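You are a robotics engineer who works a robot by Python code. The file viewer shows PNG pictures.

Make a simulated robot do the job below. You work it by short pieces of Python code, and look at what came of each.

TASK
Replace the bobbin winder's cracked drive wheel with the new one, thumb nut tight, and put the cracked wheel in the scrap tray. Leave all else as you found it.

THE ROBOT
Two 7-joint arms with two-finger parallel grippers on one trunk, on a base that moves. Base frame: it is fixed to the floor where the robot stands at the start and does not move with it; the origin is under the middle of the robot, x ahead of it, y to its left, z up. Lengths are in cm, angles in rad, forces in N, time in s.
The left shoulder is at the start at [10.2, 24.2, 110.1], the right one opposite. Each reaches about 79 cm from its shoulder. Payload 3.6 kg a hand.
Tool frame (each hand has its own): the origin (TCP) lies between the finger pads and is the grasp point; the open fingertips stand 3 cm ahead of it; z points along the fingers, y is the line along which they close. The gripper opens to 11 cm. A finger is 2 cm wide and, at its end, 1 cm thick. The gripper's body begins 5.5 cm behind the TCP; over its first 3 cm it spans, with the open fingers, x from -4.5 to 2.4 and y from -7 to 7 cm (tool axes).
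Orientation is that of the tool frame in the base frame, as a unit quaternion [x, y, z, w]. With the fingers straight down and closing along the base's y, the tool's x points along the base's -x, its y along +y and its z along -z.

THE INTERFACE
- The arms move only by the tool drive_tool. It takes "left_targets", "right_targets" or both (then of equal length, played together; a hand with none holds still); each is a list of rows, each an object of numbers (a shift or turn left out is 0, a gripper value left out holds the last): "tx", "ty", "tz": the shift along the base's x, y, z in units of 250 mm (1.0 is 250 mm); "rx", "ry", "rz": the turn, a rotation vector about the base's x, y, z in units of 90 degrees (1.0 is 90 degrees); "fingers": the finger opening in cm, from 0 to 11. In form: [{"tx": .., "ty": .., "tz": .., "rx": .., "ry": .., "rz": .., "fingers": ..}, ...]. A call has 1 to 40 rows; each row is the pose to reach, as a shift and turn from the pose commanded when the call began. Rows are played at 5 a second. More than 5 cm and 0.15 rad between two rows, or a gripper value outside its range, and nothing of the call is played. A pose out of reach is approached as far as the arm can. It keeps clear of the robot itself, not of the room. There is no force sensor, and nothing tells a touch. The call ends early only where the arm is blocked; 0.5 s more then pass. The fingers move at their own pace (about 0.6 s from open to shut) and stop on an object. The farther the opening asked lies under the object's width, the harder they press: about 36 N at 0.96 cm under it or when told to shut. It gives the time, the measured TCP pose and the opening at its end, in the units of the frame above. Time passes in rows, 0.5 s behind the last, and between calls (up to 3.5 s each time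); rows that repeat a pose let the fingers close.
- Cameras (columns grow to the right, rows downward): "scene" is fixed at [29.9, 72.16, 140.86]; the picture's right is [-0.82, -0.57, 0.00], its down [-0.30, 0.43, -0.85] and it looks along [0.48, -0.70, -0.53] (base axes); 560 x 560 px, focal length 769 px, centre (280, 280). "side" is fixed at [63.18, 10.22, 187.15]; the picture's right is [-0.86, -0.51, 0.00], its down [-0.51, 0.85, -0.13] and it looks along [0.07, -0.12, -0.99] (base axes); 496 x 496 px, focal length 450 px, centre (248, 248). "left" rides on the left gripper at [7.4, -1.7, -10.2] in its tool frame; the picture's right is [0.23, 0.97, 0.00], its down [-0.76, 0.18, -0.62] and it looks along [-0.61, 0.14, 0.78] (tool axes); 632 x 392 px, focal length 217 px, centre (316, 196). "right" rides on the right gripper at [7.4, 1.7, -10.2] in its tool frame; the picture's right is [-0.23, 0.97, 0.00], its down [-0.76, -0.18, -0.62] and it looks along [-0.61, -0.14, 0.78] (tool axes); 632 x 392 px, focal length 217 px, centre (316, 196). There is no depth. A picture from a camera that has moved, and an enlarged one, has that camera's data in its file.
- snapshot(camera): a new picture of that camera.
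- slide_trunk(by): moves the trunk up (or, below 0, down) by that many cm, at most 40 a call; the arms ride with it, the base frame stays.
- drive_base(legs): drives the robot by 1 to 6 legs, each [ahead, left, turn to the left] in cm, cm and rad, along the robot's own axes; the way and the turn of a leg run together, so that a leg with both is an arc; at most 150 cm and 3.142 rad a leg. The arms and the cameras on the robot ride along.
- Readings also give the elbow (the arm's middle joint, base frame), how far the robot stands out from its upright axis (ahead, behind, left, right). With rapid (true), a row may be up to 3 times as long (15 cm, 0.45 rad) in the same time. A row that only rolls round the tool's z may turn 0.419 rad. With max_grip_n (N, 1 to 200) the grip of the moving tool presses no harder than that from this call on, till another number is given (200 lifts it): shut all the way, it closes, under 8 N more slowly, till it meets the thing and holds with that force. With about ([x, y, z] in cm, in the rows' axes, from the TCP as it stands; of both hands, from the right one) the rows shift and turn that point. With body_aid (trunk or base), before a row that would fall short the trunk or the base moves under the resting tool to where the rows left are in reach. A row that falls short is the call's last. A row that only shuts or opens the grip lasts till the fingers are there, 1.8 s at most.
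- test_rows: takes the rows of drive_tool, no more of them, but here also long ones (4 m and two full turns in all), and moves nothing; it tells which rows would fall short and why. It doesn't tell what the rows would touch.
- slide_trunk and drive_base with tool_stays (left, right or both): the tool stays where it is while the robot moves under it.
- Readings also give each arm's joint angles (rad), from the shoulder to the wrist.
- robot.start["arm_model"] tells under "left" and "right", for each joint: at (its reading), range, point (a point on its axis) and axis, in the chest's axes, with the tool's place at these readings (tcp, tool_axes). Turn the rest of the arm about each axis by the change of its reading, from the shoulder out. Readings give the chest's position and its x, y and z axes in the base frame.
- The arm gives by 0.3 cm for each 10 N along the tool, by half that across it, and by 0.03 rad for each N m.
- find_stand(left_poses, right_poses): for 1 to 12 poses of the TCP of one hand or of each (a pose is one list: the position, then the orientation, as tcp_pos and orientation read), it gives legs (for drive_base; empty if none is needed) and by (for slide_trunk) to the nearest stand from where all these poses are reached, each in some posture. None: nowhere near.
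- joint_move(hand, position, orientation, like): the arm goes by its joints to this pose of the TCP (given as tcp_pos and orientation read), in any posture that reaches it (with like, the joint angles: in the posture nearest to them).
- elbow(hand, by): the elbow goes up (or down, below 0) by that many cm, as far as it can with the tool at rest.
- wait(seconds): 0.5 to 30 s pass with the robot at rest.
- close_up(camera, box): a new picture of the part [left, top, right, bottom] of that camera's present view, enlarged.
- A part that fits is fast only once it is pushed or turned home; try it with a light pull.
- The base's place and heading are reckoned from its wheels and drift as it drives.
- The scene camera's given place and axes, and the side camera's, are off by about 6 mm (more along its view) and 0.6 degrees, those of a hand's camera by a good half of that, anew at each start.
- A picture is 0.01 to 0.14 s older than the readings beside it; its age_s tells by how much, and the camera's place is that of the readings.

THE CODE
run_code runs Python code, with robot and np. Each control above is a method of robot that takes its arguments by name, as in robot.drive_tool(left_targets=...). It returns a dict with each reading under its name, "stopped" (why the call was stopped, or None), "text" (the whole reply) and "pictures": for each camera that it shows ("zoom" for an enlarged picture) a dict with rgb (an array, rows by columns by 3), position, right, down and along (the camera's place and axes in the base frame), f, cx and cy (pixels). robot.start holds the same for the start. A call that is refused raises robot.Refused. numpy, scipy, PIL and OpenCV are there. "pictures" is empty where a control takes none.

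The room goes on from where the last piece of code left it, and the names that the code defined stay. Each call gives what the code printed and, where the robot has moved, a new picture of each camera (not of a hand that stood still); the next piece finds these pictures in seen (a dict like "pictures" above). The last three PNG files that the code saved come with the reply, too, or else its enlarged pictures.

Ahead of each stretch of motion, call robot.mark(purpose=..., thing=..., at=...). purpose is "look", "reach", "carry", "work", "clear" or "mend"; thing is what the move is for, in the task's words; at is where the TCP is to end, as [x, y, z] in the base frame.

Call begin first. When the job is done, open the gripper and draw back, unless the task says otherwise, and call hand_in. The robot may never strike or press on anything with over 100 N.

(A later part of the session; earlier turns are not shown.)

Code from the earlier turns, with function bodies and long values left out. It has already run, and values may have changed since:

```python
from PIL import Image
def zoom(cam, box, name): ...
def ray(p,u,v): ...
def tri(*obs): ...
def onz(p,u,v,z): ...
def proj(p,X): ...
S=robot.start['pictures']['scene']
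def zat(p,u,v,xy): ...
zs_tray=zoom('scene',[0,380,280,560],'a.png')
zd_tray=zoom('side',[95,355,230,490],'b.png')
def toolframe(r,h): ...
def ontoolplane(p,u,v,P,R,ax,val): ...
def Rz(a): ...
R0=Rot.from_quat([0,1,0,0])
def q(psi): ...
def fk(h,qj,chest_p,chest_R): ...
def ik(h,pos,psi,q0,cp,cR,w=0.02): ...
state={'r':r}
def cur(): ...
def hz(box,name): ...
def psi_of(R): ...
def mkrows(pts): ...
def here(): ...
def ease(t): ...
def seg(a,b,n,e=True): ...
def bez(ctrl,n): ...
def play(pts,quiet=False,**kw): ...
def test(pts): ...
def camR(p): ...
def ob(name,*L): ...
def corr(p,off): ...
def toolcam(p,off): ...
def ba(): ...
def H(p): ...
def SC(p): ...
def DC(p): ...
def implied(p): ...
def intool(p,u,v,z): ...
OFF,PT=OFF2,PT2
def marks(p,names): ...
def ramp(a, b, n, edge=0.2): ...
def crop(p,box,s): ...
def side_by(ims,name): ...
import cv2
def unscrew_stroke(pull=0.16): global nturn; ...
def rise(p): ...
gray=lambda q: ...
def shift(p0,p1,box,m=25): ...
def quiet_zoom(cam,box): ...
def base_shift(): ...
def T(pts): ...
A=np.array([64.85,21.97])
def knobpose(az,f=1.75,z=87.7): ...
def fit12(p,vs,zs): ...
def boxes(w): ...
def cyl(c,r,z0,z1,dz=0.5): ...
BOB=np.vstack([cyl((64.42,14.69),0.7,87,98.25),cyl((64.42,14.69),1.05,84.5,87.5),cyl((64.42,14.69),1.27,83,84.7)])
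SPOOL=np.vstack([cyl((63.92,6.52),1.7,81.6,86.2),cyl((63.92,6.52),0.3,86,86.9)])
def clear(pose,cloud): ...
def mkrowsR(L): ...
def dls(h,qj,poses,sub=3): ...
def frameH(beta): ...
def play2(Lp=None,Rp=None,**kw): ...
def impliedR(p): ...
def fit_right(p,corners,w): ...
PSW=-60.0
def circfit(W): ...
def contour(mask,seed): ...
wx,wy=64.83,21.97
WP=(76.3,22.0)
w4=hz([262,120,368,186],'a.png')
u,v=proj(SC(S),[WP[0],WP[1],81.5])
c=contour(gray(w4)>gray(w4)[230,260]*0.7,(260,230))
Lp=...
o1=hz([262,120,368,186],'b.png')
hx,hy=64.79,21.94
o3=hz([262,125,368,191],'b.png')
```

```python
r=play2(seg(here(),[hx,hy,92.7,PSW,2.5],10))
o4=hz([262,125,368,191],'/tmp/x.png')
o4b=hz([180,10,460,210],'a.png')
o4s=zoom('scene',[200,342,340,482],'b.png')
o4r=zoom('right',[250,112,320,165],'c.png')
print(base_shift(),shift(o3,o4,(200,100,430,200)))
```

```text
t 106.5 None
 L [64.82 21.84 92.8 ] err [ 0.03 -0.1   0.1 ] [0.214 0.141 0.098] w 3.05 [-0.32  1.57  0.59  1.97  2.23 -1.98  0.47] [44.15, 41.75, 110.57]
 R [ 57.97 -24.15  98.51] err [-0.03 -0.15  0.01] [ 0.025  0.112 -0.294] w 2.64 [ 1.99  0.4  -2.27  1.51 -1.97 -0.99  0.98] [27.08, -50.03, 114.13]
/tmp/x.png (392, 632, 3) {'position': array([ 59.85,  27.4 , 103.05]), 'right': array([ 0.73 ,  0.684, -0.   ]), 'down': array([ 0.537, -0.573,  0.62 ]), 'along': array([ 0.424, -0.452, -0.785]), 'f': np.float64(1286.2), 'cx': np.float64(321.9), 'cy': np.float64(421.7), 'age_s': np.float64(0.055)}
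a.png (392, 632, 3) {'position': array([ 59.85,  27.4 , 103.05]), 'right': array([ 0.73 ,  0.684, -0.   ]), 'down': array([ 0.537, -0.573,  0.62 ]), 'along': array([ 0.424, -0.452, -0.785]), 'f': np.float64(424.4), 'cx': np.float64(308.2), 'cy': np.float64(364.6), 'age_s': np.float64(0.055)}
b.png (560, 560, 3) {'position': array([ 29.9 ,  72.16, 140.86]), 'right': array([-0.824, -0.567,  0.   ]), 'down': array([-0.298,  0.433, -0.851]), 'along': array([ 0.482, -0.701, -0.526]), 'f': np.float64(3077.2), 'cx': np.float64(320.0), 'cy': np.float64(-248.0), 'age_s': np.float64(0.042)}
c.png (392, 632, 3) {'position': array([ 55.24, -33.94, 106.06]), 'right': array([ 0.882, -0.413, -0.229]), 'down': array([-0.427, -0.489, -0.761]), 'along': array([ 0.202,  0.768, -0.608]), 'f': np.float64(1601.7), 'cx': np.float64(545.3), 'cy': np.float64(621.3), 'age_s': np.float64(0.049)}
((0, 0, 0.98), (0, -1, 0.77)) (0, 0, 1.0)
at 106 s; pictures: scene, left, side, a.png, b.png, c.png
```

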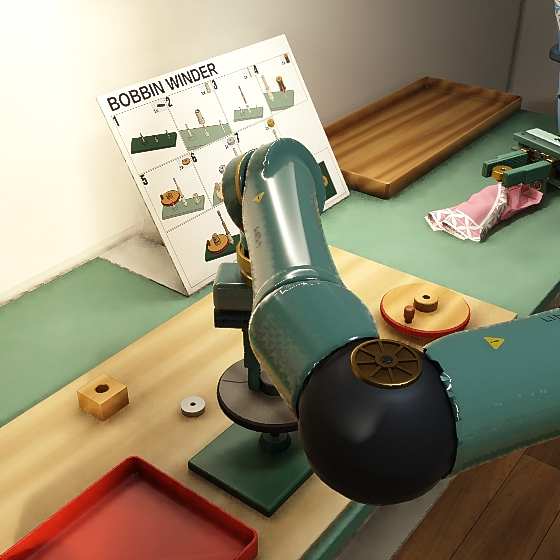

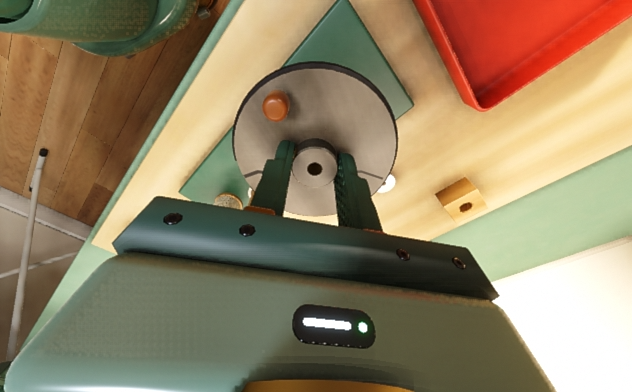

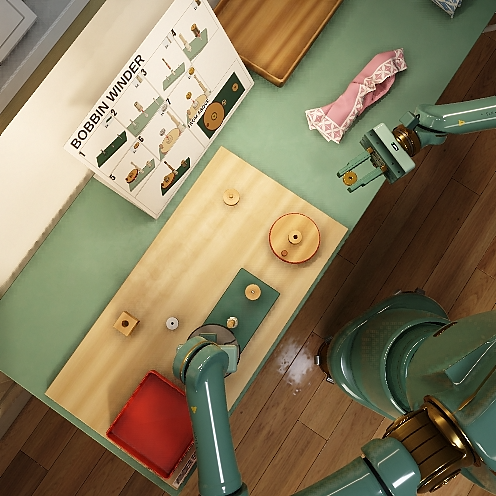

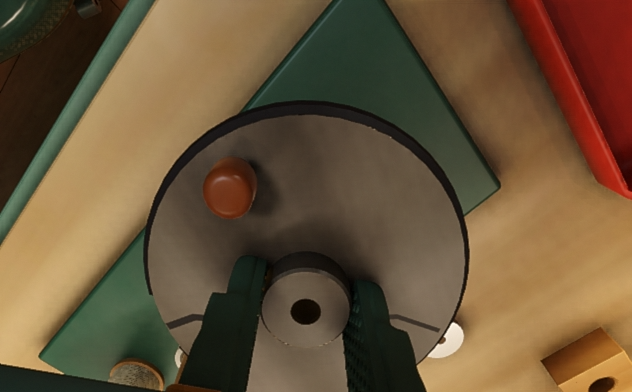

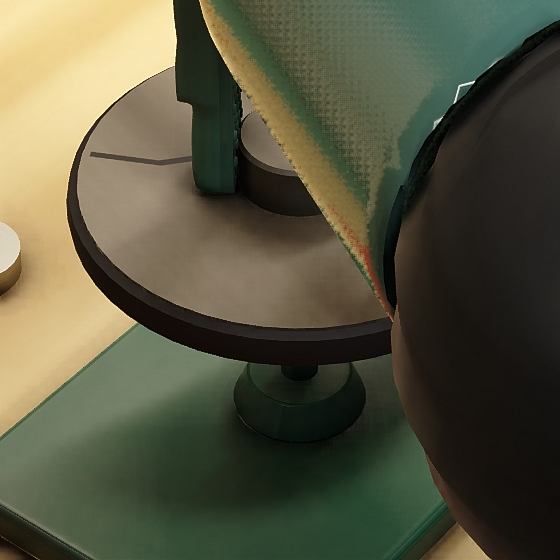

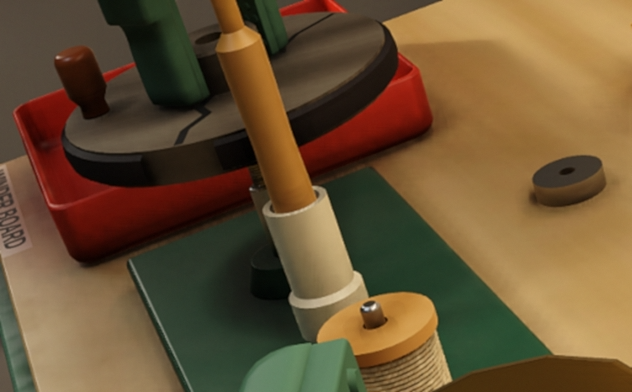

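```python
sc=SC(o4s);h=sc['position'][:2]-A;h/=np.linalg.norm(h)
print('cone top',zat(sc,299,367,A),zat(sc,299,380,A+h*0.5),'cone top front',zat(sc,299,407,A+h*1.35),'cone foot',zat(sc,299,443,A+h*1.72))
print('rim top',zat(sc,290,330,A+h*5.7),'rim bottom',zat(sc,290,364,A+h*5.9))
TC=np.array([onz(DC(zd_tray),u,v,82.9) for u,v in [(210,54),(428,207),(268,457),(40,297)]]);print(TC,TC.mean(0))
print('tray inner far corner floor',zat(SC(zs_tray),270,392,TC[0][:2]+[-0.6,0.6]))
ts=zoom('scene',[60,440,180,560],'a.png')
```

```text
cone top [64.85  21.97  82.804] [64.567 22.382 82.81 ] cone top front [64.086 23.083 82.654] cone foot [63.876 23.388 81.71 ]
rim top [61.807 26.796 89.418] rim bottom [61.694 26.961 88.5  ]
[[74.549 32.82  82.9  ]
 [58.413 33.716 82.9  ]
 [59.159 50.728 82.9  ]
 [75.723 50.011 82.9  ]] [66.961 41.819 82.9  ]
tray inner far corner floor [74.274 33.79  81.104]
a.png (560, 560, 3) {'position': array([ 29.9 ,  72.16, 140.86]), 'right': array([-0.824, -0.567,  0.   ]), 'down': array([-0.298,  0.433, -0.851]), 'along': array([ 0.482, -0.701, -0.526]), 'f': np.float64(3590.0), 'cx': np.float64(1026.7), 'cy': np.float64(-746.7), 'age_s': np.float64(0.042)}
at 106 s; pictures: a.png
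```

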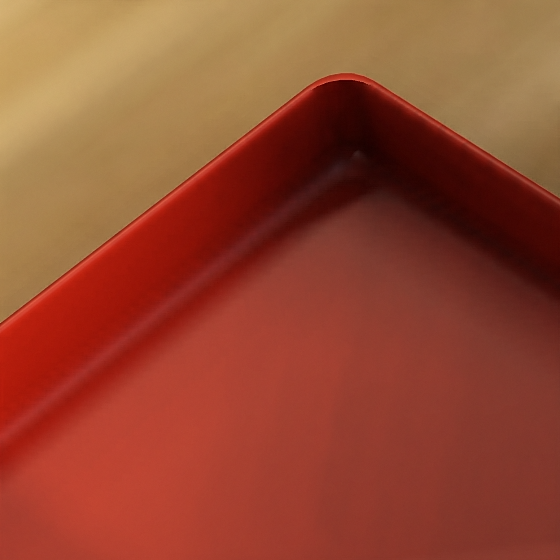

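```python
TX,TY=66.96,41.8
Lp=bez([here(),[hx+0.3,hy+3,93.6,PSW,2.5],[TX,TY,94,PSW,2.5],[TX,TY,91,PSW,2.5],[TX,TY,86.3,PSW,2.5]],18)
Lp+=[[TX,TY,85.8,PSW,2.5],[TX,TY,85.45,PSW,2.5]]
print(np.array(Lp)[:,1:3].T)
r=play2(Lp)
t1=hz([130,10,500,240],'a.png')
t1s=zoom('scene',[0,380,280,560],'b.png')
print(shift(o3,hz([262,125,368,191],'/tmp/x.png'),(200,100,430,200)))
```

```text
[[22.409 23.206 24.385 25.949 27.843 29.967 32.185 34.355 36.344 38.048
  39.409 40.412 41.085 41.487 41.692 41.775 41.798 41.8   41.8   41.8  ]
 [92.813 92.942 93.071 93.179 93.243 93.237 93.138 92.925 92.588 92.12
  91.53  90.833 90.057 89.234 88.404 87.61  86.895 86.3   85.8   85.45 ]]
t 110.8 None
 L [66.97 41.7  85.56] err [ 0.01 -0.1   0.11] [0.115 0.198 0.155] w 3.05 [-0.12  1.12  0.7   1.49  1.96 -2.31 -0.1 ] [38.79, 41.89, 98.67]
 R [ 57.95 -24.15  98.53] err [-0.05 -0.15  0.03] [-0.044  0.068 -0.138] w 2.64 [ 1.99  0.4  -2.27  1.5  -1.97 -0.99  0.98] [27.08, -50.03, 114.13]
a.png (392, 632, 3) {'position': array([61.94, 47.34, 95.82]), 'right': array([ 0.729,  0.684, -0.002]), 'down': array([ 0.538, -0.571,  0.62 ]), 'along': array([ 0.423, -0.453, -0.785]), 'f': np.float64(369.1), 'cx': np.float64(317.7), 'cy': np.float64(317.0), 'age_s': np.float64(0.044)}
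b.png (560, 560, 3) {'position': array([ 29.9 ,  72.16, 140.86]), 'right': array([-0.824, -0.567,  0.   ]), 'down': array([-0.298,  0.433, -0.851]), 'along': array([ 0.482, -0.701, -0.526]), 'f': np.float64(1538.6), 'cx': np.float64(560.0), 'cy': np.float64(0.0), 'age_s': np.float64(0.031)}
/tmp/x.png (392, 632, 3) {'position': array([61.94, 47.34, 95.82]), 'right': array([ 0.729,  0.684, -0.002]), 'down': array([ 0.538, -0.571,  0.62 ]), 'along': array([ 0.423, -0.453, -0.785]), 'f': np.float64(1286.2), 'cx': np.float64(321.9), 'cy': np.float64(421.7), 'age_s': np.float64(0.044)}
(0, 0, 0.96)
at 111 s; pictures: scene, right, left, side, a.png, b.png, x.png
```

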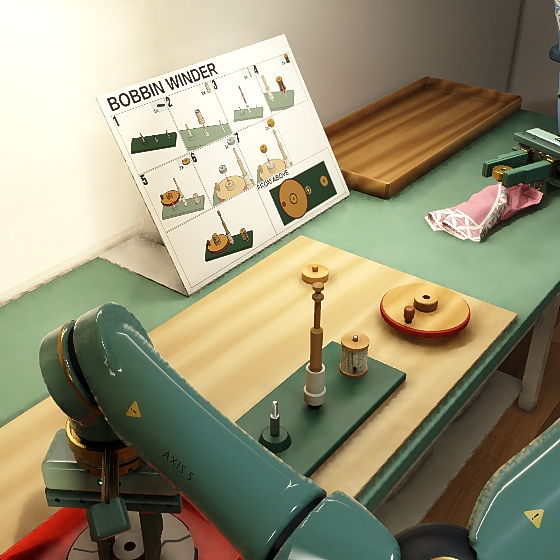

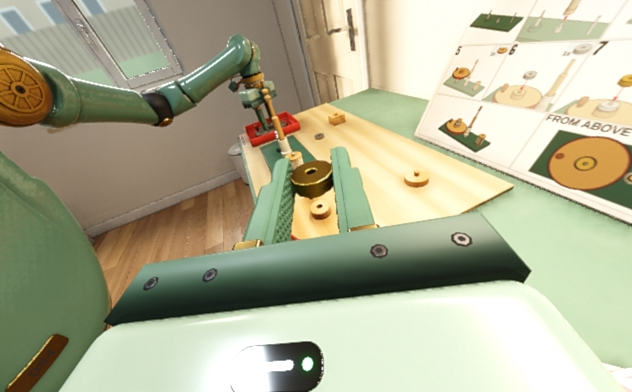

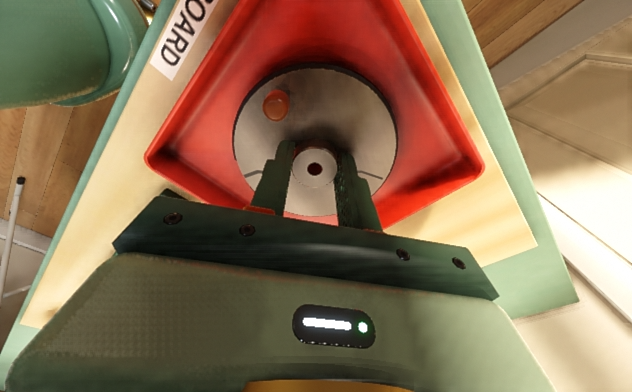

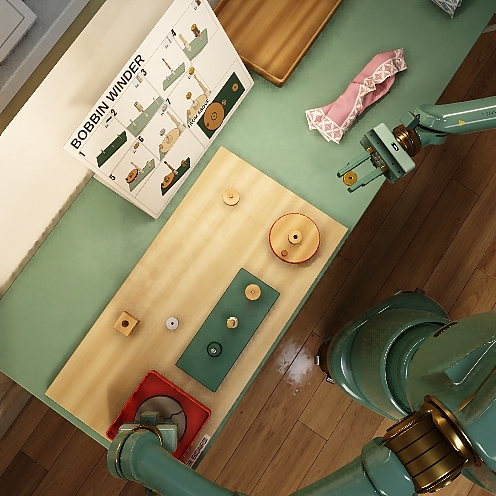

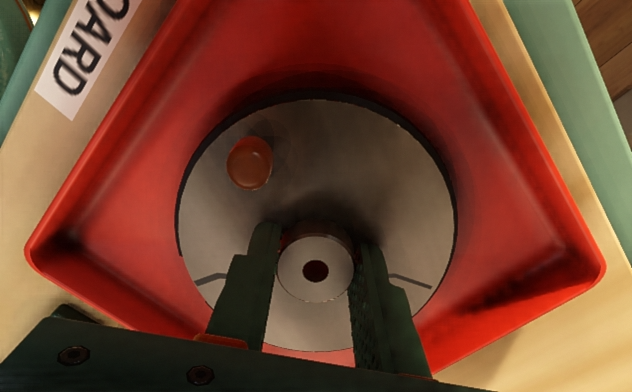

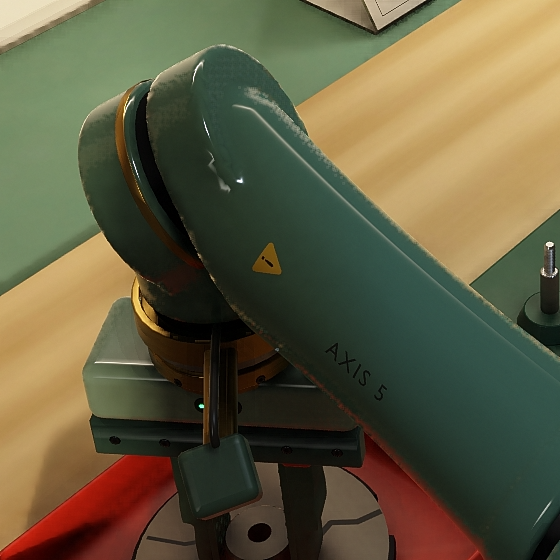

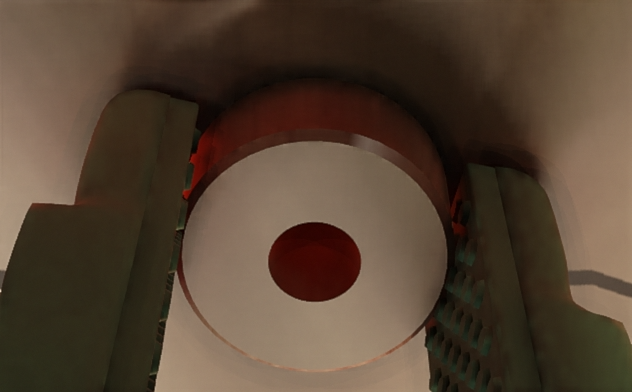

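```python
ps=zoom('scene',[235,365,329,459],'a.png')
pd=zoom('side',[173,305,256,388],'b.png')
cpn=np.array(state['r']['chest position']);cRn=np.array(state['r']['chest axes']).T
def segdist(a,b,X):
    d=b-a;t=np.clip((X-a)@d/(d@d),0,1);return np.linalg.norm(X-a-np.outer(t,d),axis=1).min()
def armcheck(Lp,q0=None):
    out=dls('left',state['r']['left_joint angles'] if q0 is None else q0,[(np.array(p[:3],float),Rz(p[3])*R0) for p in Lp]);res=[]
    for qj,e,el in out:
        pts_=fk('left',qj,cpn,cRn)[2]
        res.append(min(segdist(pts_[3],pts_[5],BOB),segdist(pts_[1],pts_[3],BOB))-7)
    print('arm clearance',np.round(res,1).min(),'max err',round(max(o[1] for o in out),2),'end',out[-1][0],out[-1][2]);return out
NX,NY=61.97,-9.5
toN=bez([[TX,TY,87.6,PSW,4.6],[TX,TY,97,PSW,4.6],[52,30,97,PSW,4.6],[50,8,97,PSW,4.6],[NX,NY,98,PSW,4.6],[NX,NY,92,PSW,4.6],[NX,NY,87.2,PSW,4.6]],26)
print([round(float(clear(p,np.vstack([BOB,SPOOL]))),1) for p in toN]);print(np.round(np.array(toN)[:,:3],1).T)
out=armcheck(toN+[[NX,NY,86.2,PSW,4.6]])
test(toN+[[NX,NY,86.2,PSW,4.6]])
```

```text
a.png (560, 560, 3) {'position': array([ 29.9 ,  72.16, 140.86]), 'right': array([-0.824, -0.567,  0.   ]), 'down': array([-0.298,  0.433, -0.851]), 'along': array([ 0.482, -0.701, -0.526]), 'f': np.float64(4583.0), 'cx': np.float64(268.1), 'cy': np.float64(-506.4), 'age_s': np.float64(0.031)}
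b.png (496, 496, 3) {'position': array([ 63.18,  10.22, 187.15]), 'right': array([-0.859, -0.511,  0.   ]), 'down': array([-0.507,  0.852, -0.134]), 'along': array([ 0.068, -0.115, -0.991]), 'f': np.float64(2688.8), 'cx': np.float64(448.2), 'cy': np.float64(-340.6), 'age_s': np.float64(0.049)}
[18.3, 18.4, 18.3, 18.0, 17.5, 16.2, 14.1, 11.9, 9.8, 7.6, 5.9, 3.6, 4.2, 5.4, 7.0, 7.1, 7.8, 8.9, 9.8, 10.6, 11.1, 11.5, 11.6, 11.6, 11.5, 11.5]
[[66.9 66.5 65.9 65.  63.8 62.4 61.  59.6 58.3 57.3 56.7 56.4 56.4 56.8
  57.4 58.2 59.  59.8 60.5 61.1 61.5 61.7 61.9 61.9 62.  62. ]
 [41.7 41.4 40.8 39.8 38.3 36.3 33.7 30.7 27.2 23.3 19.2 15.  10.8  6.9
   3.2 -0.  -2.7 -4.9 -6.6 -7.8 -8.6 -9.1 -9.4 -9.5 -9.5 -9.5]
 [88.7 90.  91.2 92.3 93.3 94.2 95.  95.5 96.  96.3 96.5 96.5 96.5 96.3
  95.9 95.4 94.8 94.1 93.2 92.3 91.3 90.4 89.4 88.6 87.8 87.2]]
arm clearance 8.4 max err 0.0 end [-1.128  2.53   1.101  1.746  2.102 -1.426  0.898] [ 58.159  17.409 115.181]
every row is in reach
at 111 s; pictures: scene, side, a.png, b.png
```

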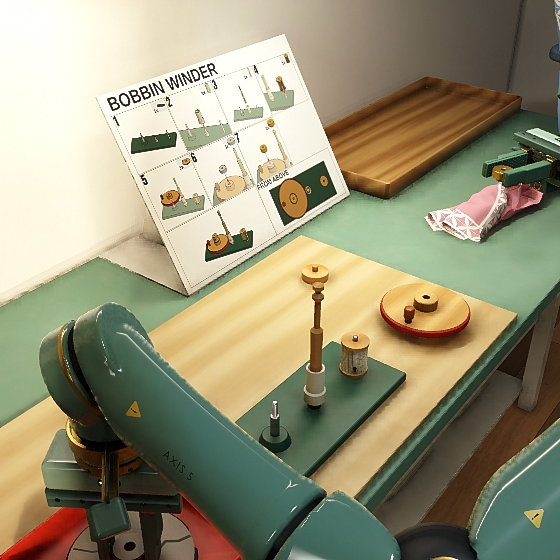

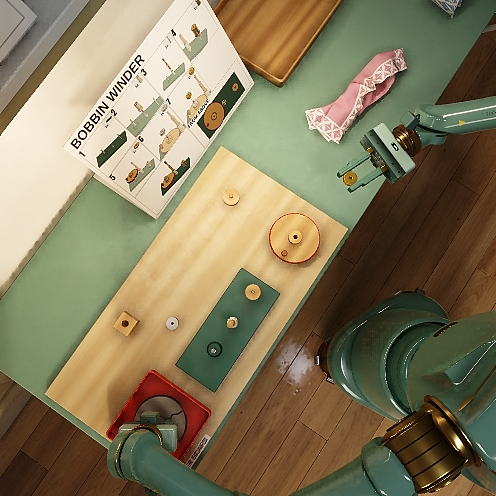

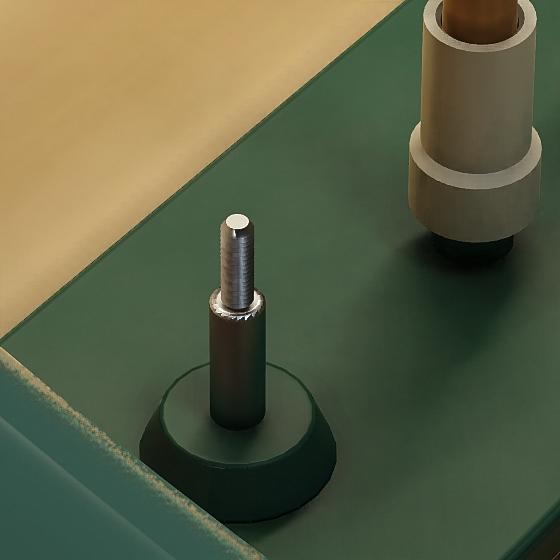

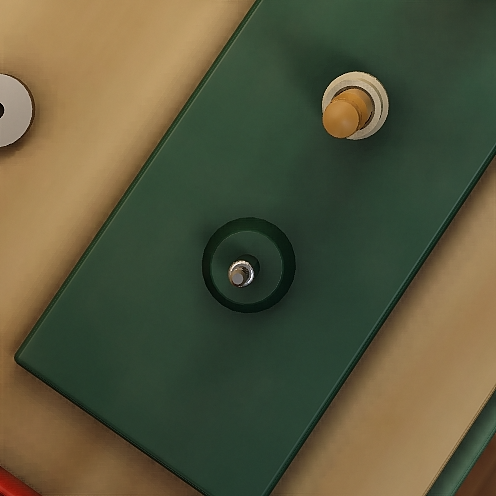

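```python
robot.mark(purpose='clear',thing='cracked drive wheel',at=[TX,TY,87.6])
r=play2([[TX,TY,85.45,PSW,4.2],[TX,TY,86.2,PSW,4.6],[TX,TY,87.6,PSW,4.6]])
t2=hz([130,10,500,240],'/tmp/x.png')
robot.mark(purpose='reach',thing='new drive wheel',at=[NX,NY,86.25])
r=play2(toN)
nw1=hz([262,125,368,191],'a.png')
nw1s=zoom('scene',[378,252,472,346],'b.png')
nw1r=zoom('right',[250,125,390,250],'c.png')
```

```text
t 112.1 None
 L [67.09 41.73 87.65] err [ 0.13 -0.07  0.05] [0.115 0.198 0.155] w 4.53 [-0.16  1.17  0.74  1.5   2.03 -2.34 -0.06] [38.69, 42.53, 100.06]
 R [ 57.96 -24.15  98.51] err [-0.04 -0.15  0.01] [-0.044  0.068 -0.002] w 2.64 [ 1.99  0.4  -2.27  1.5  -1.97 -0.99  0.98] [27.08, -50.03, 114.13]
/tmp/x.png (392, 632, 3) {'position': array([61.96, 47.36, 97.97]), 'right': array([ 0.728,  0.685, -0.002]), 'down': array([ 0.538, -0.57 ,  0.62 ]), 'along': array([ 0.424, -0.453, -0.784]), 'f': np.float64(369.1), 'cx': np.float64(317.7), 'cy': np.float64(317.0), 'age_s': np.float64(0.029)}
t 117.6 None
 L [61.99 -9.49 87.24] err [0.02 0.01 0.04] [0.172 0.298 0.155] w 4.53 [-1.1   2.52  1.12  1.76  2.14 -1.46  0.91] [57.98, 17.61, 115.46]
 R [ 57.97 -24.17  98.51] err [-0.03 -0.17  0.01] [-0.044  0.068 -0.002] w 2.64 [ 1.99  0.4  -2.27  1.51 -1.97 -0.98  0.98] [27.03, -50.39, 114.29]
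a.png (392, 632, 3) {'position': array([56.94, -4.09, 97.59]), 'right': array([ 0.728,  0.686, -0.001]), 'down': array([ 0.54 , -0.571,  0.618]), 'along': array([ 0.423, -0.451, -0.786]), 'f': np.float64(1286.2), 'cx': np.float64(321.9), 'cy': np.float64(421.7), 'age_s': np.float64(0.053)}
b.png (560, 560, 3) {'position': array([ 29.9 ,  72.16, 140.86]), 'right': array([-0.824, -0.567,  0.   ]), 'down': array([-0.298,  0.433, -0.851]), 'along': array([ 0.482, -0.701, -0.526]), 'f': np.float64(4583.0), 'cx': np.float64(-583.8), 'cy': np.float64(166.8), 'age_s': np.float64(0.04)}
c.png (392, 632, 3) {'position': array([ 55.23, -33.96, 106.07]), 'right': array([ 0.882, -0.413, -0.229]), 'down': array([-0.427, -0.489, -0.761]), 'along': array([ 0.202,  0.768, -0.607]), 'f': np.float64(679.1), 'cx': np.float64(303.5), 'cy': np.float64(222.7), 'age_s': np.float64(0.047)}
at 118 s; pictures: scene, right, left, side, a.png, b.png, c.png
```

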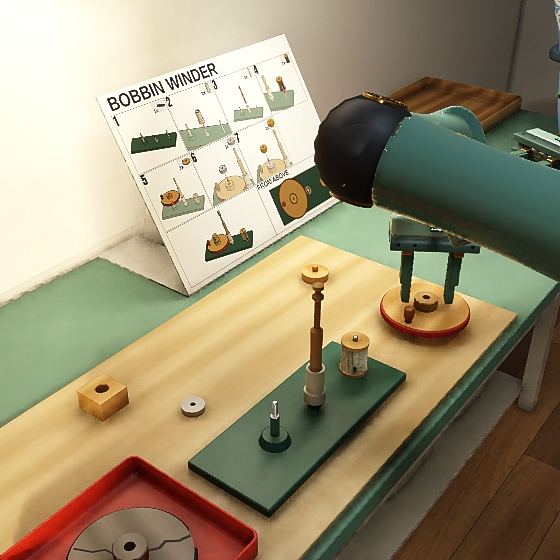

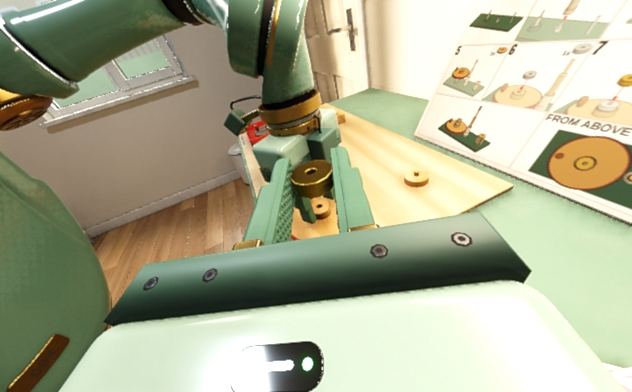

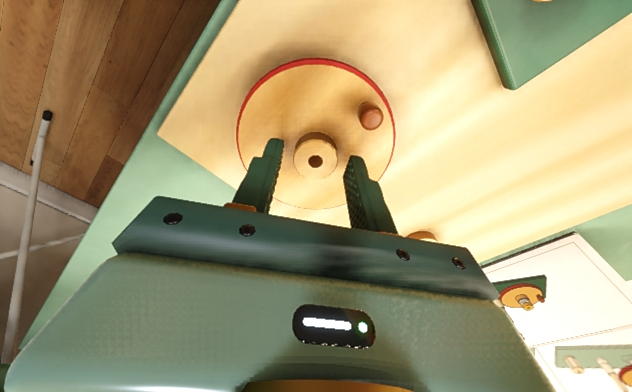

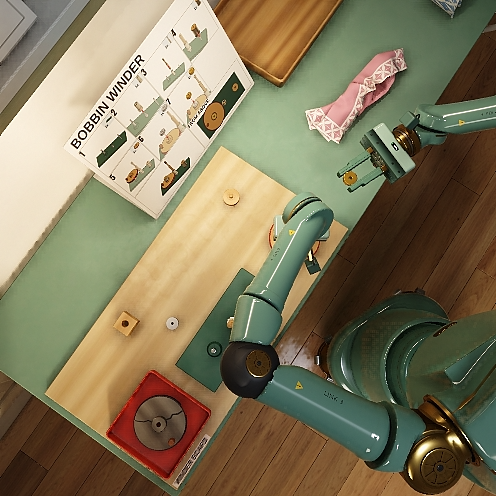

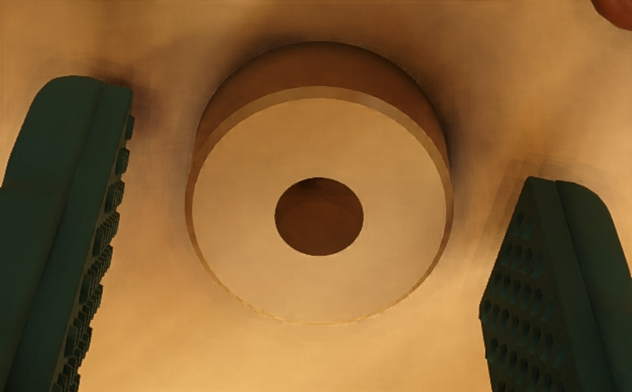

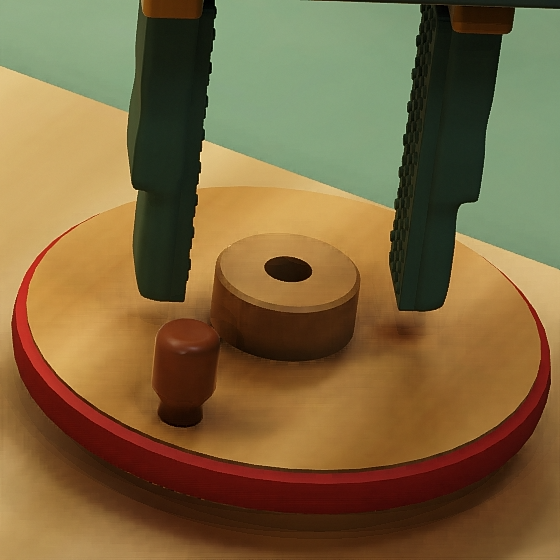

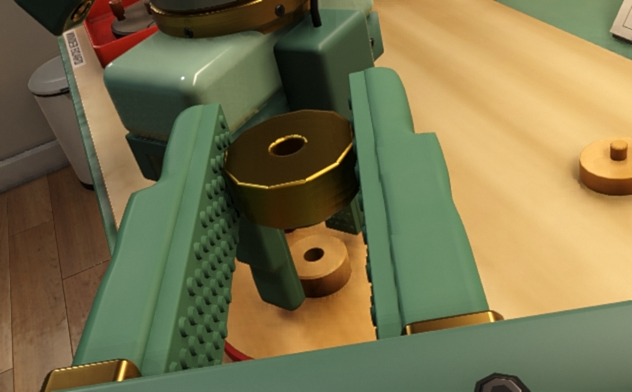

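```python
def edgefit(p,z,c0,r0,band=0.07,sign=0,angs=None):
    # radial edge search round a circle lying in tool plane z
    tc=toolcam(p,OFF['H']);G=cv2.GaussianBlur(p['rgb'].astype(np.float32),(0,0),0.8)
    from scipy.ndimage import map_coordinates
    c=np.array(c0,float)
    for it in range(3):
        W=[]
        for a in (np.linspace(0,2*np.pi,72,endpoint=False) if angs is None else angs):
            rs=np.linspace(r0-band,r0+band,41);X=np.c_[c[0]+rs*np.cos(a),c[1]+rs*np.sin(a),np.full(41,z)]
            uv=np.array([proj(tc,x) for x in X])-0.5
            I=np.array([map_coordinates(G[:,:,k],[uv[:,1],uv[:,0]],order=1,mode='nearest') for k in range(3)]).sum(0)
            g=np.gradient(I);g=np.abs(g) if sign==0 else sign*g
            W.append(X[np.argmax(g)])
        W=np.array(W);cc,rad,sd=circfit(W)
        keep=np.abs(np.linalg.norm(W[:,:2]-cc,axis=1)-rad)<max(0.008,1.2*sd);cc,rad,sd=circfit(W[keep]);c=cc;r0=rad
    return np.round(c,3),round(rad,4),round(sd,4)
for z in (1.8,1.95,2.1):
    c0=intool(o4,315,261.5,z)[:2];print('old',z,edgefit(o4,z,c0,0.52,sign=1),edgefit(o4,z,c0,1.48,0.05,angs=np.radians(np.arange(-100,100,5))))
for z in (2.6,2.8,3.0):
    c0=intool(nw1,319.5,216.5,z)[:2];print('new',z,edgefit(nw1,z,c0,0.52,sign=1),edgefit(nw1,z,c0,1.48,0.05,angs=np.radians(np.arange(-100,100,5))))
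Pi,Ri=implied(nw1);print(Pi)
sc=SC(nw1s)
for sy,uv in [(1,(184,302)),(-1,(400,311))]:
    X=Pi+Ri@[0.97,sy*2.35,3.02];print(zat(sc,*uv,X[:2]),proj(sc,X))
print(zat(sc,288,269,[NX,NY]))
```

```text
old 1.8 (array([-0.044,  0.001]), np.float64(0.5217), np.float64(0.0024)) (array([-0.048,  0.002]), np.float64(1.4889), np.float64(0.0021))
old 1.95 (array([-0.133,  0.02 ]), np.float64(0.5278), np.float64(0.0023)) (array([-0.136,  0.021]), np.float64(1.5069), np.float64(0.0023))
old 2.1 (array([-0.221,  0.039]), np.float64(0.5342), np.float64(0.0024)) (array([-0.225,  0.04 ]), np.float64(1.5246), np.float64(0.0022))
new 2.6 (array([0.093, 0.015]), np.float64(0.5188), np.float64(0.0022)) (array([0.09 , 0.015]), np.float64(1.4803), np.float64(0.0026))
new 2.8 (array([-0.016,  0.039]), np.float64(0.5266), np.float64(0.0023)) (array([-0.019,  0.038]), np.float64(1.5027), np.float64(0.0026))
new 3.0 (array([-0.125,  0.062]), np.float64(0.5344), np.float64(0.0023)) (array([-0.127,  0.062]), np.float64(1.5247), np.float64(0.0025))
[62.085 -9.595 87.348]
[63.543 -7.594 83.866] [182.4   284.326]
[59.418 -9.976 83.874] [395.923 292.725]
[61.958 -9.505 84.299]
at 118 s; pictures: none, as the robot has not moved
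```

```python
NX,NY=61.955,-9.44
r=play2([[NX,NY,86.7,PSW,4.2],[NX,NY,86.32,PSW,4.0],[NX,NY,86.32,PSW,4.0],[NX,NY,86.32,PSW,2.5],[NX,NY,86.32,PSW,2.5]])
nw2=hz([262,125,368,191],'a.png')
robot.mark(purpose='carry',thing='new drive wheel',at=[64.8,21.95,87.4])
r=play2(seg(here(),[NX,NY,88.6,PSW,2.5],7))
nw3=hz([262,125,368,191],'b.png')
nw3s=zoom('scene',[378,252,472,346],'c.png')
print(shift(nw2,nw3,(200,100,430,200)))
for p in (nw2,nw3):
  for z in (1.7,1.85):
    c0=intool(p,315,260,z)[:2];print(z,edgefit(p,z,c0,0.52,0.1,sign=1),edgefit(p,z,edgefit(p,z,c0,0.52,0.1,sign=1)[0],1.48,0.05,angs=np.radians(np.arange(-100,100,5))))
```

```text
t 119.1 None
 L [62.06 -9.5  86.54] err [ 0.105 -0.06   0.22 ] [-0.214 -0.141 -0.001] w 3.05 [-1.12  2.52  1.11  1.76  2.11 -1.44  0.91] [58.07, 17.71, 115.12]
 R [ 57.97 -24.16  98.51] err [-0.03 -0.16  0.01] [-0.044  0.068 -0.002] w 2.64 [ 1.99  0.4  -2.27  1.51 -1.97 -0.98  0.98] [27.27, -50.56, 114.26]
a.png (392, 632, 3) {'position': array([56.87, -3.83, 96.59]), 'right': array([ 0.728,  0.685, -0.003]), 'down': array([ 0.536, -0.568,  0.625]), 'along': array([ 0.426, -0.457, -0.781]), 'f': np.float64(1286.2), 'cx': np.float64(321.9), 'cy': np.float64(421.7), 'age_s': np.float64(0.055)}
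t 120.8 None
 L [61.91 -9.54 88.64] err [-0.045 -0.1    0.04 ] [-0.256  0.015 -0.101] w 3.05 [-1.06  2.51  1.11  1.77  2.17 -1.47  0.91] [58.09, 17.72, 116.37]
 R [ 57.97 -24.17  98.5 ] err [-0.03 -0.17  0.  ] [ 0.     0.    -0.182] w 2.64 [ 1.99  0.4  -2.27  1.51 -1.97 -0.98  0.98] [27.27, -50.56, 114.26]
b.png (392, 632, 3) {'position': array([56.92, -3.78, 98.79]), 'right': array([ 0.729,  0.684, -0.   ]), 'down': array([ 0.535, -0.569,  0.624]), 'along': array([ 0.427, -0.456, -0.781]), 'f': np.float64(1286.2), 'cx': np.float64(321.9), 'cy': np.float64(421.7), 'age_s': np.float64(0.024)}
c.png (560, 560, 3) {'position': array([ 29.9 ,  72.16, 140.86]), 'right': array([-0.824, -0.567,  0.   ]), 'down': array([-0.298,  0.433, -0.851]), 'along': array([ 0.482, -0.701, -0.526]), 'f': np.float64(4583.0), 'cx': np.float64(-583.8), 'cy': np.float64(166.8), 'age_s': np.float64(0.044)}
(0, 0, 1.0)
1.7 (array([ 0.137, -0.015]), np.float64(0.5164), np.float64(0.0028)) (array([ 0.132, -0.013]), np.float64(1.4734), np.float64(0.0023))
1.85 (array([0.05 , 0.004]), np.float64(0.5228), np.float64(0.0028)) (array([0.045, 0.005]), np.float64(1.4911), np.float64(0.0023))
1.7 (array([ 0.137, -0.014]), np.float64(0.5161), np.float64(0.0027)) (array([ 0.131, -0.013]), np.float64(1.474), np.float64(0.0022))
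1.85 (array([0.05 , 0.004]), np.float64(0.5224), np.float64(0.003)) (array([0.044, 0.005]), np.float64(1.4914), np.float64(0.0025))
at 121 s; pictures: scene, left, side, a.png, b.png, c.png
```

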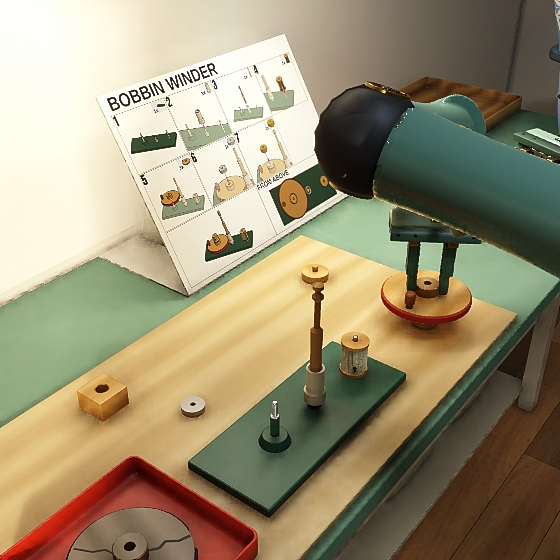

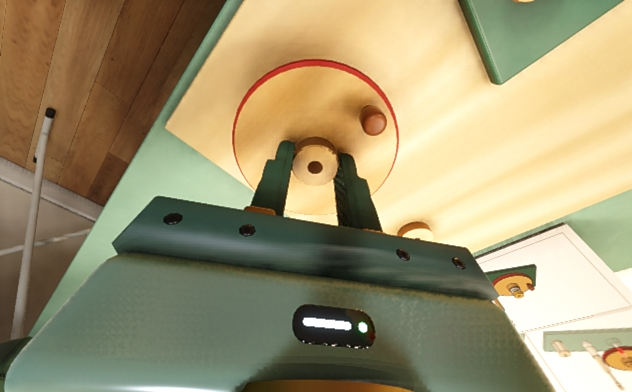

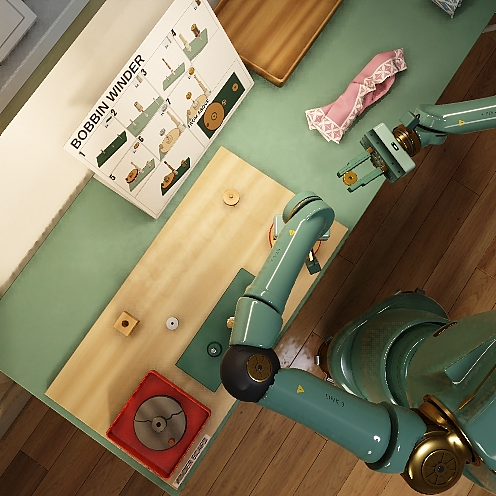

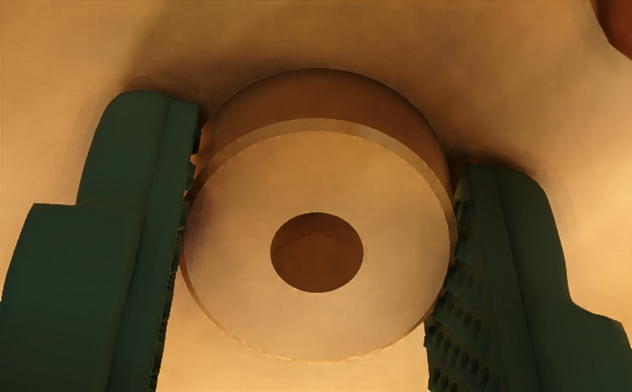

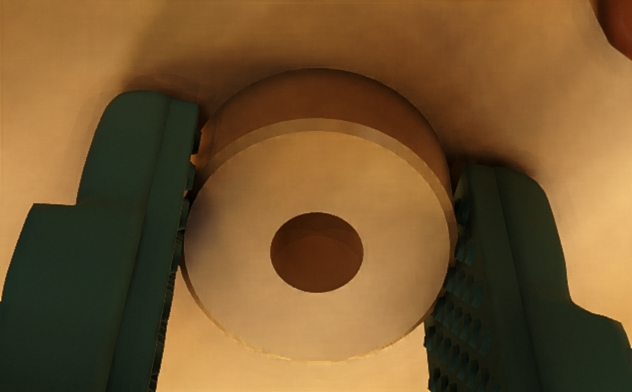

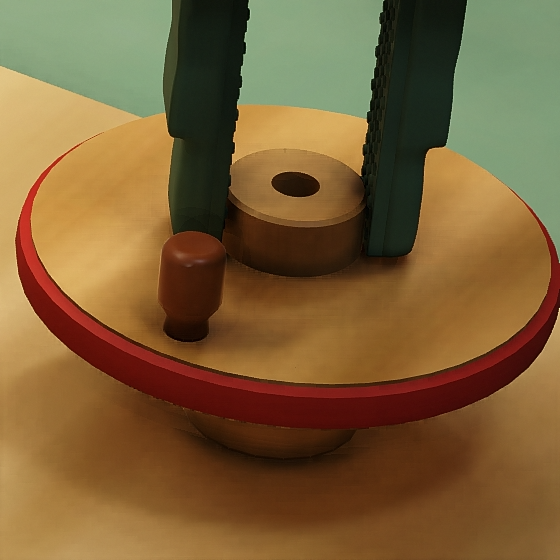

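```python
from scipy.interpolate import CubicSpline
def spl(way,n,edge=0.25):
    way=np.array(way,float);d=np.r_[0,np.cumsum(np.linalg.norm(np.diff(way[:,:3],axis=0),axis=1)+1e-6)]
    cs=CubicSpline(d,way,bc_type='natural');return [cs(s[0]) for s in ramp([0],[d[-1]],n,edge)]
px,py=64.86,21.87
way=[here(),[60.8,-7.5,92.2,PSW,2.5],[57.5,1,94,PSW,2.5],[55.2,12,94,PSW,2.5],[56.3,19.5,94,PSW,2.5],[60,23.0,93.9,PSW,2.5],[63.6,22.9,93.5,PSW,2.5],[px,py,92.75,PSW,2.5]]
Lp=spl(way,26,0.3)
Bc=np.array([64.42,14.69])
print(np.round(np.array(Lp)[:,:3],1).T)
print('rim-bobbin',[round(float(np.linalg.norm(p[:2]-Bc)-6.05-0.7),1) for p in Lp])
print('hand',[round(float(clear(p,BOB)),1) for p in Lp])
out=armcheck(Lp+[[px,py,87.4,PSW,2.5]])
```

```text
[[61.8 61.6 61.4 61.  60.6 60.  59.3 58.5 57.8 57.1 56.5 56.  55.6 55.3
  55.2 55.2 55.5 56.3 57.4 58.9 60.5 62.  63.2 64.  64.5 64.9]
 [-9.2 -8.9 -8.5 -7.9 -7.  -5.8 -4.1 -2.   0.2  2.4  4.5  6.6  8.7 10.8
  13.  15.2 17.4 19.4 21.2 22.5 23.1 23.3 23.1 22.7 22.2 21.9]
 [89.1 89.8 90.7 91.7 92.6 93.3 93.8 94.  94.  94.  94.  94.  94.  94.
  94.  94.  94.  94.  94.  93.9 93.9 93.8 93.6 93.3 93.  92.8]]
rim-bobbin [17.3, 17.0, 16.7, 16.1, 15.3, 14.2, 12.7, 11.0, 9.2, 7.6, 6.2, 4.9, 3.9, 3.2, 2.7, 2.5, 2.5, 2.7, 2.8, 2.8, 2.6, 2.2, 1.7, 1.2, 0.8, 0.4]
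hand [15.5, 15.5, 15.5, 15.3, 15.0, 14.6, 13.3, 11.4, 9.4, 7.6, 6.2, 5.2, 4.5, 3.7, 2.9, 2.9, 3.9, 4.6, 4.7, 5.0, 4.8, 4.3, 3.6, 3.0, 2.5, 2.2]
arm clearance 3.4 max err 0.0 end [-0.704  1.586  0.785  1.954  2.05  -1.72   0.345] [ 44.17   41.693 110.537]
at 121 s; pictures: none, as the robot has not moved
```

```python
r=play2(Lp)
nw4=hz([262,125,368,191],'/tmp/x.png')
nw4b=hz([180,10,460,210],'a.png')
nw4s=zoom('scene',[200,342,340,482],'b.png')
nw4r=zoom('right',[250,112,320,165],'c.png')
print('in hand',shift(nw3,nw4,(200,100,430,200)))
print('base corner FL',shift(o4b,nw4b,(478,160,520,215),12),'FR',shift(o4b,nw4b,(25,330,75,375),12),'block',shift(o4b,nw4b,(530,315,625,375),6),'tray',shift(o4b,nw4b,(575,130,625,205),6))
print(implied(o4b)[0],implied(nw4b)[0])
```

```text
t 126.5 None
 L [64.83 21.78 92.83] err [-0.03 -0.09  0.08] [0.057 0.099 0.098] w 3.05 [-0.63  1.57  0.91  1.97  2.24 -1.98  0.47] [43.87, 41.69, 110.3]
 R [ 57.96 -24.14  98.51] err [-0.04 -0.14  0.01] [-0.019  0.18  -0.25 ] w 2.64 [ 1.99  0.4  -2.27  1.51 -1.97 -0.98  0.98] [27.27, -50.56, 114.26]
/tmp/x.png (392, 632, 3) {'position': array([ 59.76,  27.52, 102.99]), 'right': array([ 0.731,  0.682, -0.001]), 'down': array([ 0.536, -0.574,  0.619]), 'along': array([ 0.422, -0.453, -0.785]), 'f': np.float64(1286.2), 'cx': np.float64(321.9), 'cy': np.float64(421.7), 'age_s': np.float64(0.048)}
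a.png (392, 632, 3) {'position': array([ 59.76,  27.52, 102.99]), 'right': array([ 0.731,  0.682, -0.001]), 'down': array([ 0.536, -0.574,  0.619]), 'along': array([ 0.422, -0.453, -0.785]), 'f': np.float64(424.4), 'cx': np.float64(308.2), 'cy': np.float64(364.6), 'age_s': np.float64(0.048)}
b.png (560, 560, 3) {'position': array([ 29.9 ,  72.16, 140.86]), 'right': array([-0.824, -0.567,  0.   ]), 'down': array([-0.298,  0.433, -0.851]), 'along': array([ 0.482, -0.701, -0.526]), 'f': np.float64(3077.2), 'cx': np.float64(320.0), 'cy': np.float64(-248.0), 'age_s': np.float64(0.035)}
c.png (392, 632, 3) {'position': array([ 55.22, -33.94, 106.07]), 'right': array([ 0.882, -0.413, -0.229]), 'down': array([-0.427, -0.489, -0.761]), 'along': array([ 0.202,  0.768, -0.608]), 'f': np.float64(1601.7), 'cx': np.float64(545.3), 'cy': np.float64(621.3), 'age_s': np.float64(0.042)}
in hand (0, 0, 0.98)
base corner FL (1, 0, 1.0) FR (1, 0, 0.99) block (1, 0, 1.0) tray (1, 1, 0.99)
[65.002 21.877 92.821] [64.893 21.988 92.755]
at 126 s; pictures: scene, right, left, side, a.png, b.png, c.png
```

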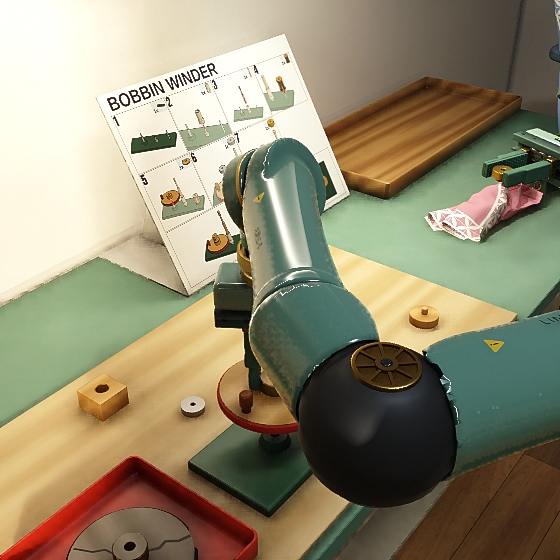

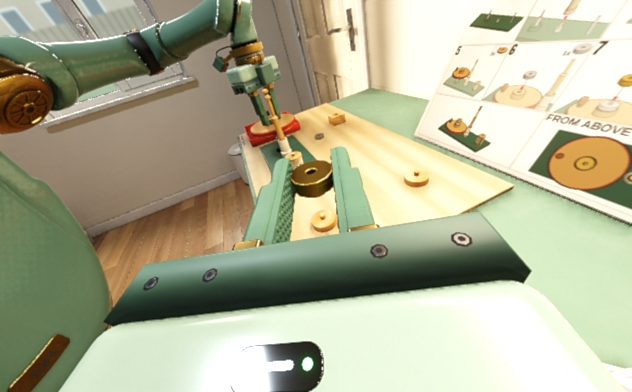

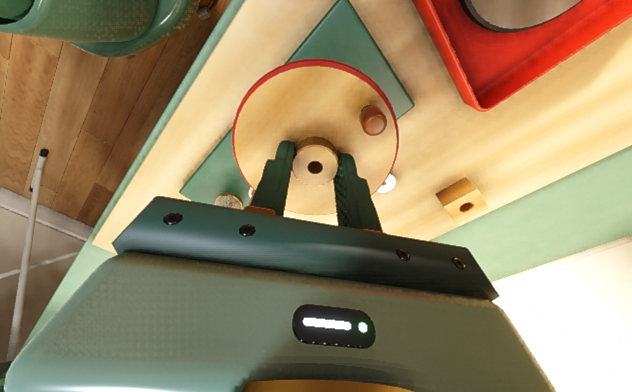

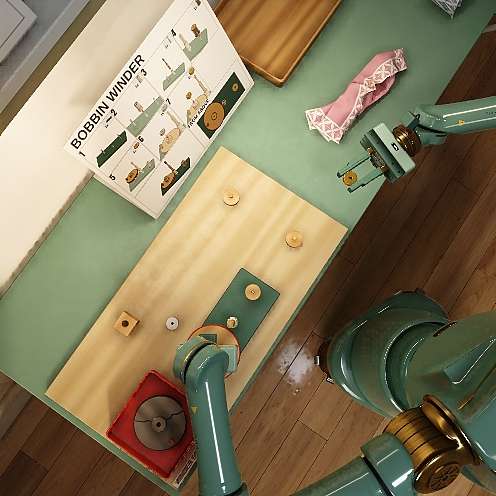

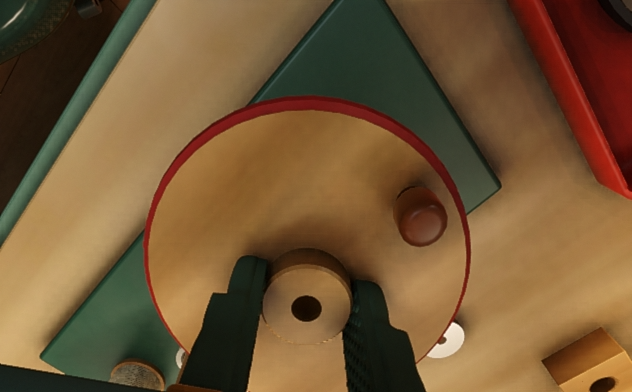

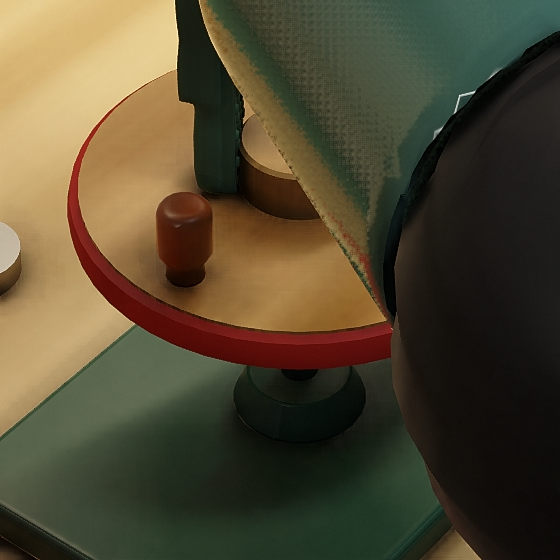

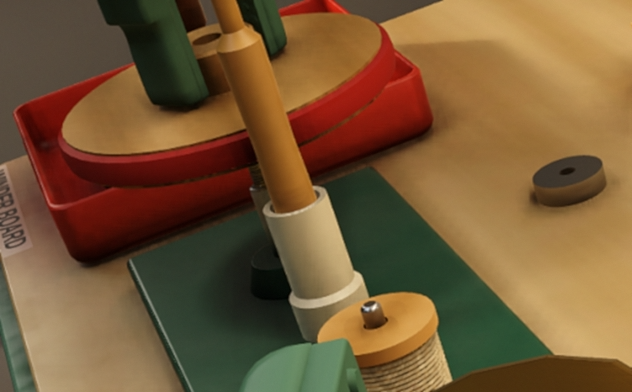

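```python
px,py=64.88,21.85
r=play2(seg(here(),[px,py,90.2,PSW,2.5],8))
nw5=hz([262,125,368,191],'a.png')
nw5s=zoom('scene',[235,352,329,446],'b.png')
print('in hand',shift(nw3,nw5,(200,100,430,200)),base_shift())
Image.fromarray(crop(nw5,(255,200,380,305),5)).save('c.png')
```

```text
t 128.6 None
 L [64.89 21.8  90.26] err [ 0.01 -0.05  0.06] [0.015 0.256 0.098] w 3.05 [-0.66  1.57  0.86  1.97  2.16 -1.87  0.42] [43.98, 41.44, 110.4]
 R [ 57.96 -24.14  98.51] err [-0.04 -0.14  0.01] [-0.019  0.18  -0.25 ] w 2.64 [ 1.99  0.4  -2.27  1.51 -1.97 -0.98  0.98] [27.27, -50.56, 114.26]
a.png (392, 632, 3) {'position': array([ 59.72,  27.44, 100.62]), 'right': array([ 0.729,  0.684, -0.001]), 'down': array([ 0.537, -0.572,  0.62 ]), 'along': array([ 0.424, -0.452, -0.784]), 'f': np.float64(1286.2), 'cx': np.float64(321.9), 'cy': np.float64(421.7), 'age_s': np.float64(0.051)}
b.png (560, 560, 3) {'position': array([ 29.9 ,  72.16, 140.86]), 'right': array([-0.824, -0.567,  0.   ]), 'down': array([-0.298,  0.433, -0.851]), 'along': array([ 0.482, -0.701, -0.526]), 'f': np.float64(4583.0), 'cx': np.float64(268.1), 'cy': np.float64(-428.9), 'age_s': np.float64(0.038)}
in hand (0, 0, 0.99) ((0, 0, 0.98), (0, -1, 0.81))
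at 129 s; pictures: scene, left, side, a.png, b.png, c.png
```

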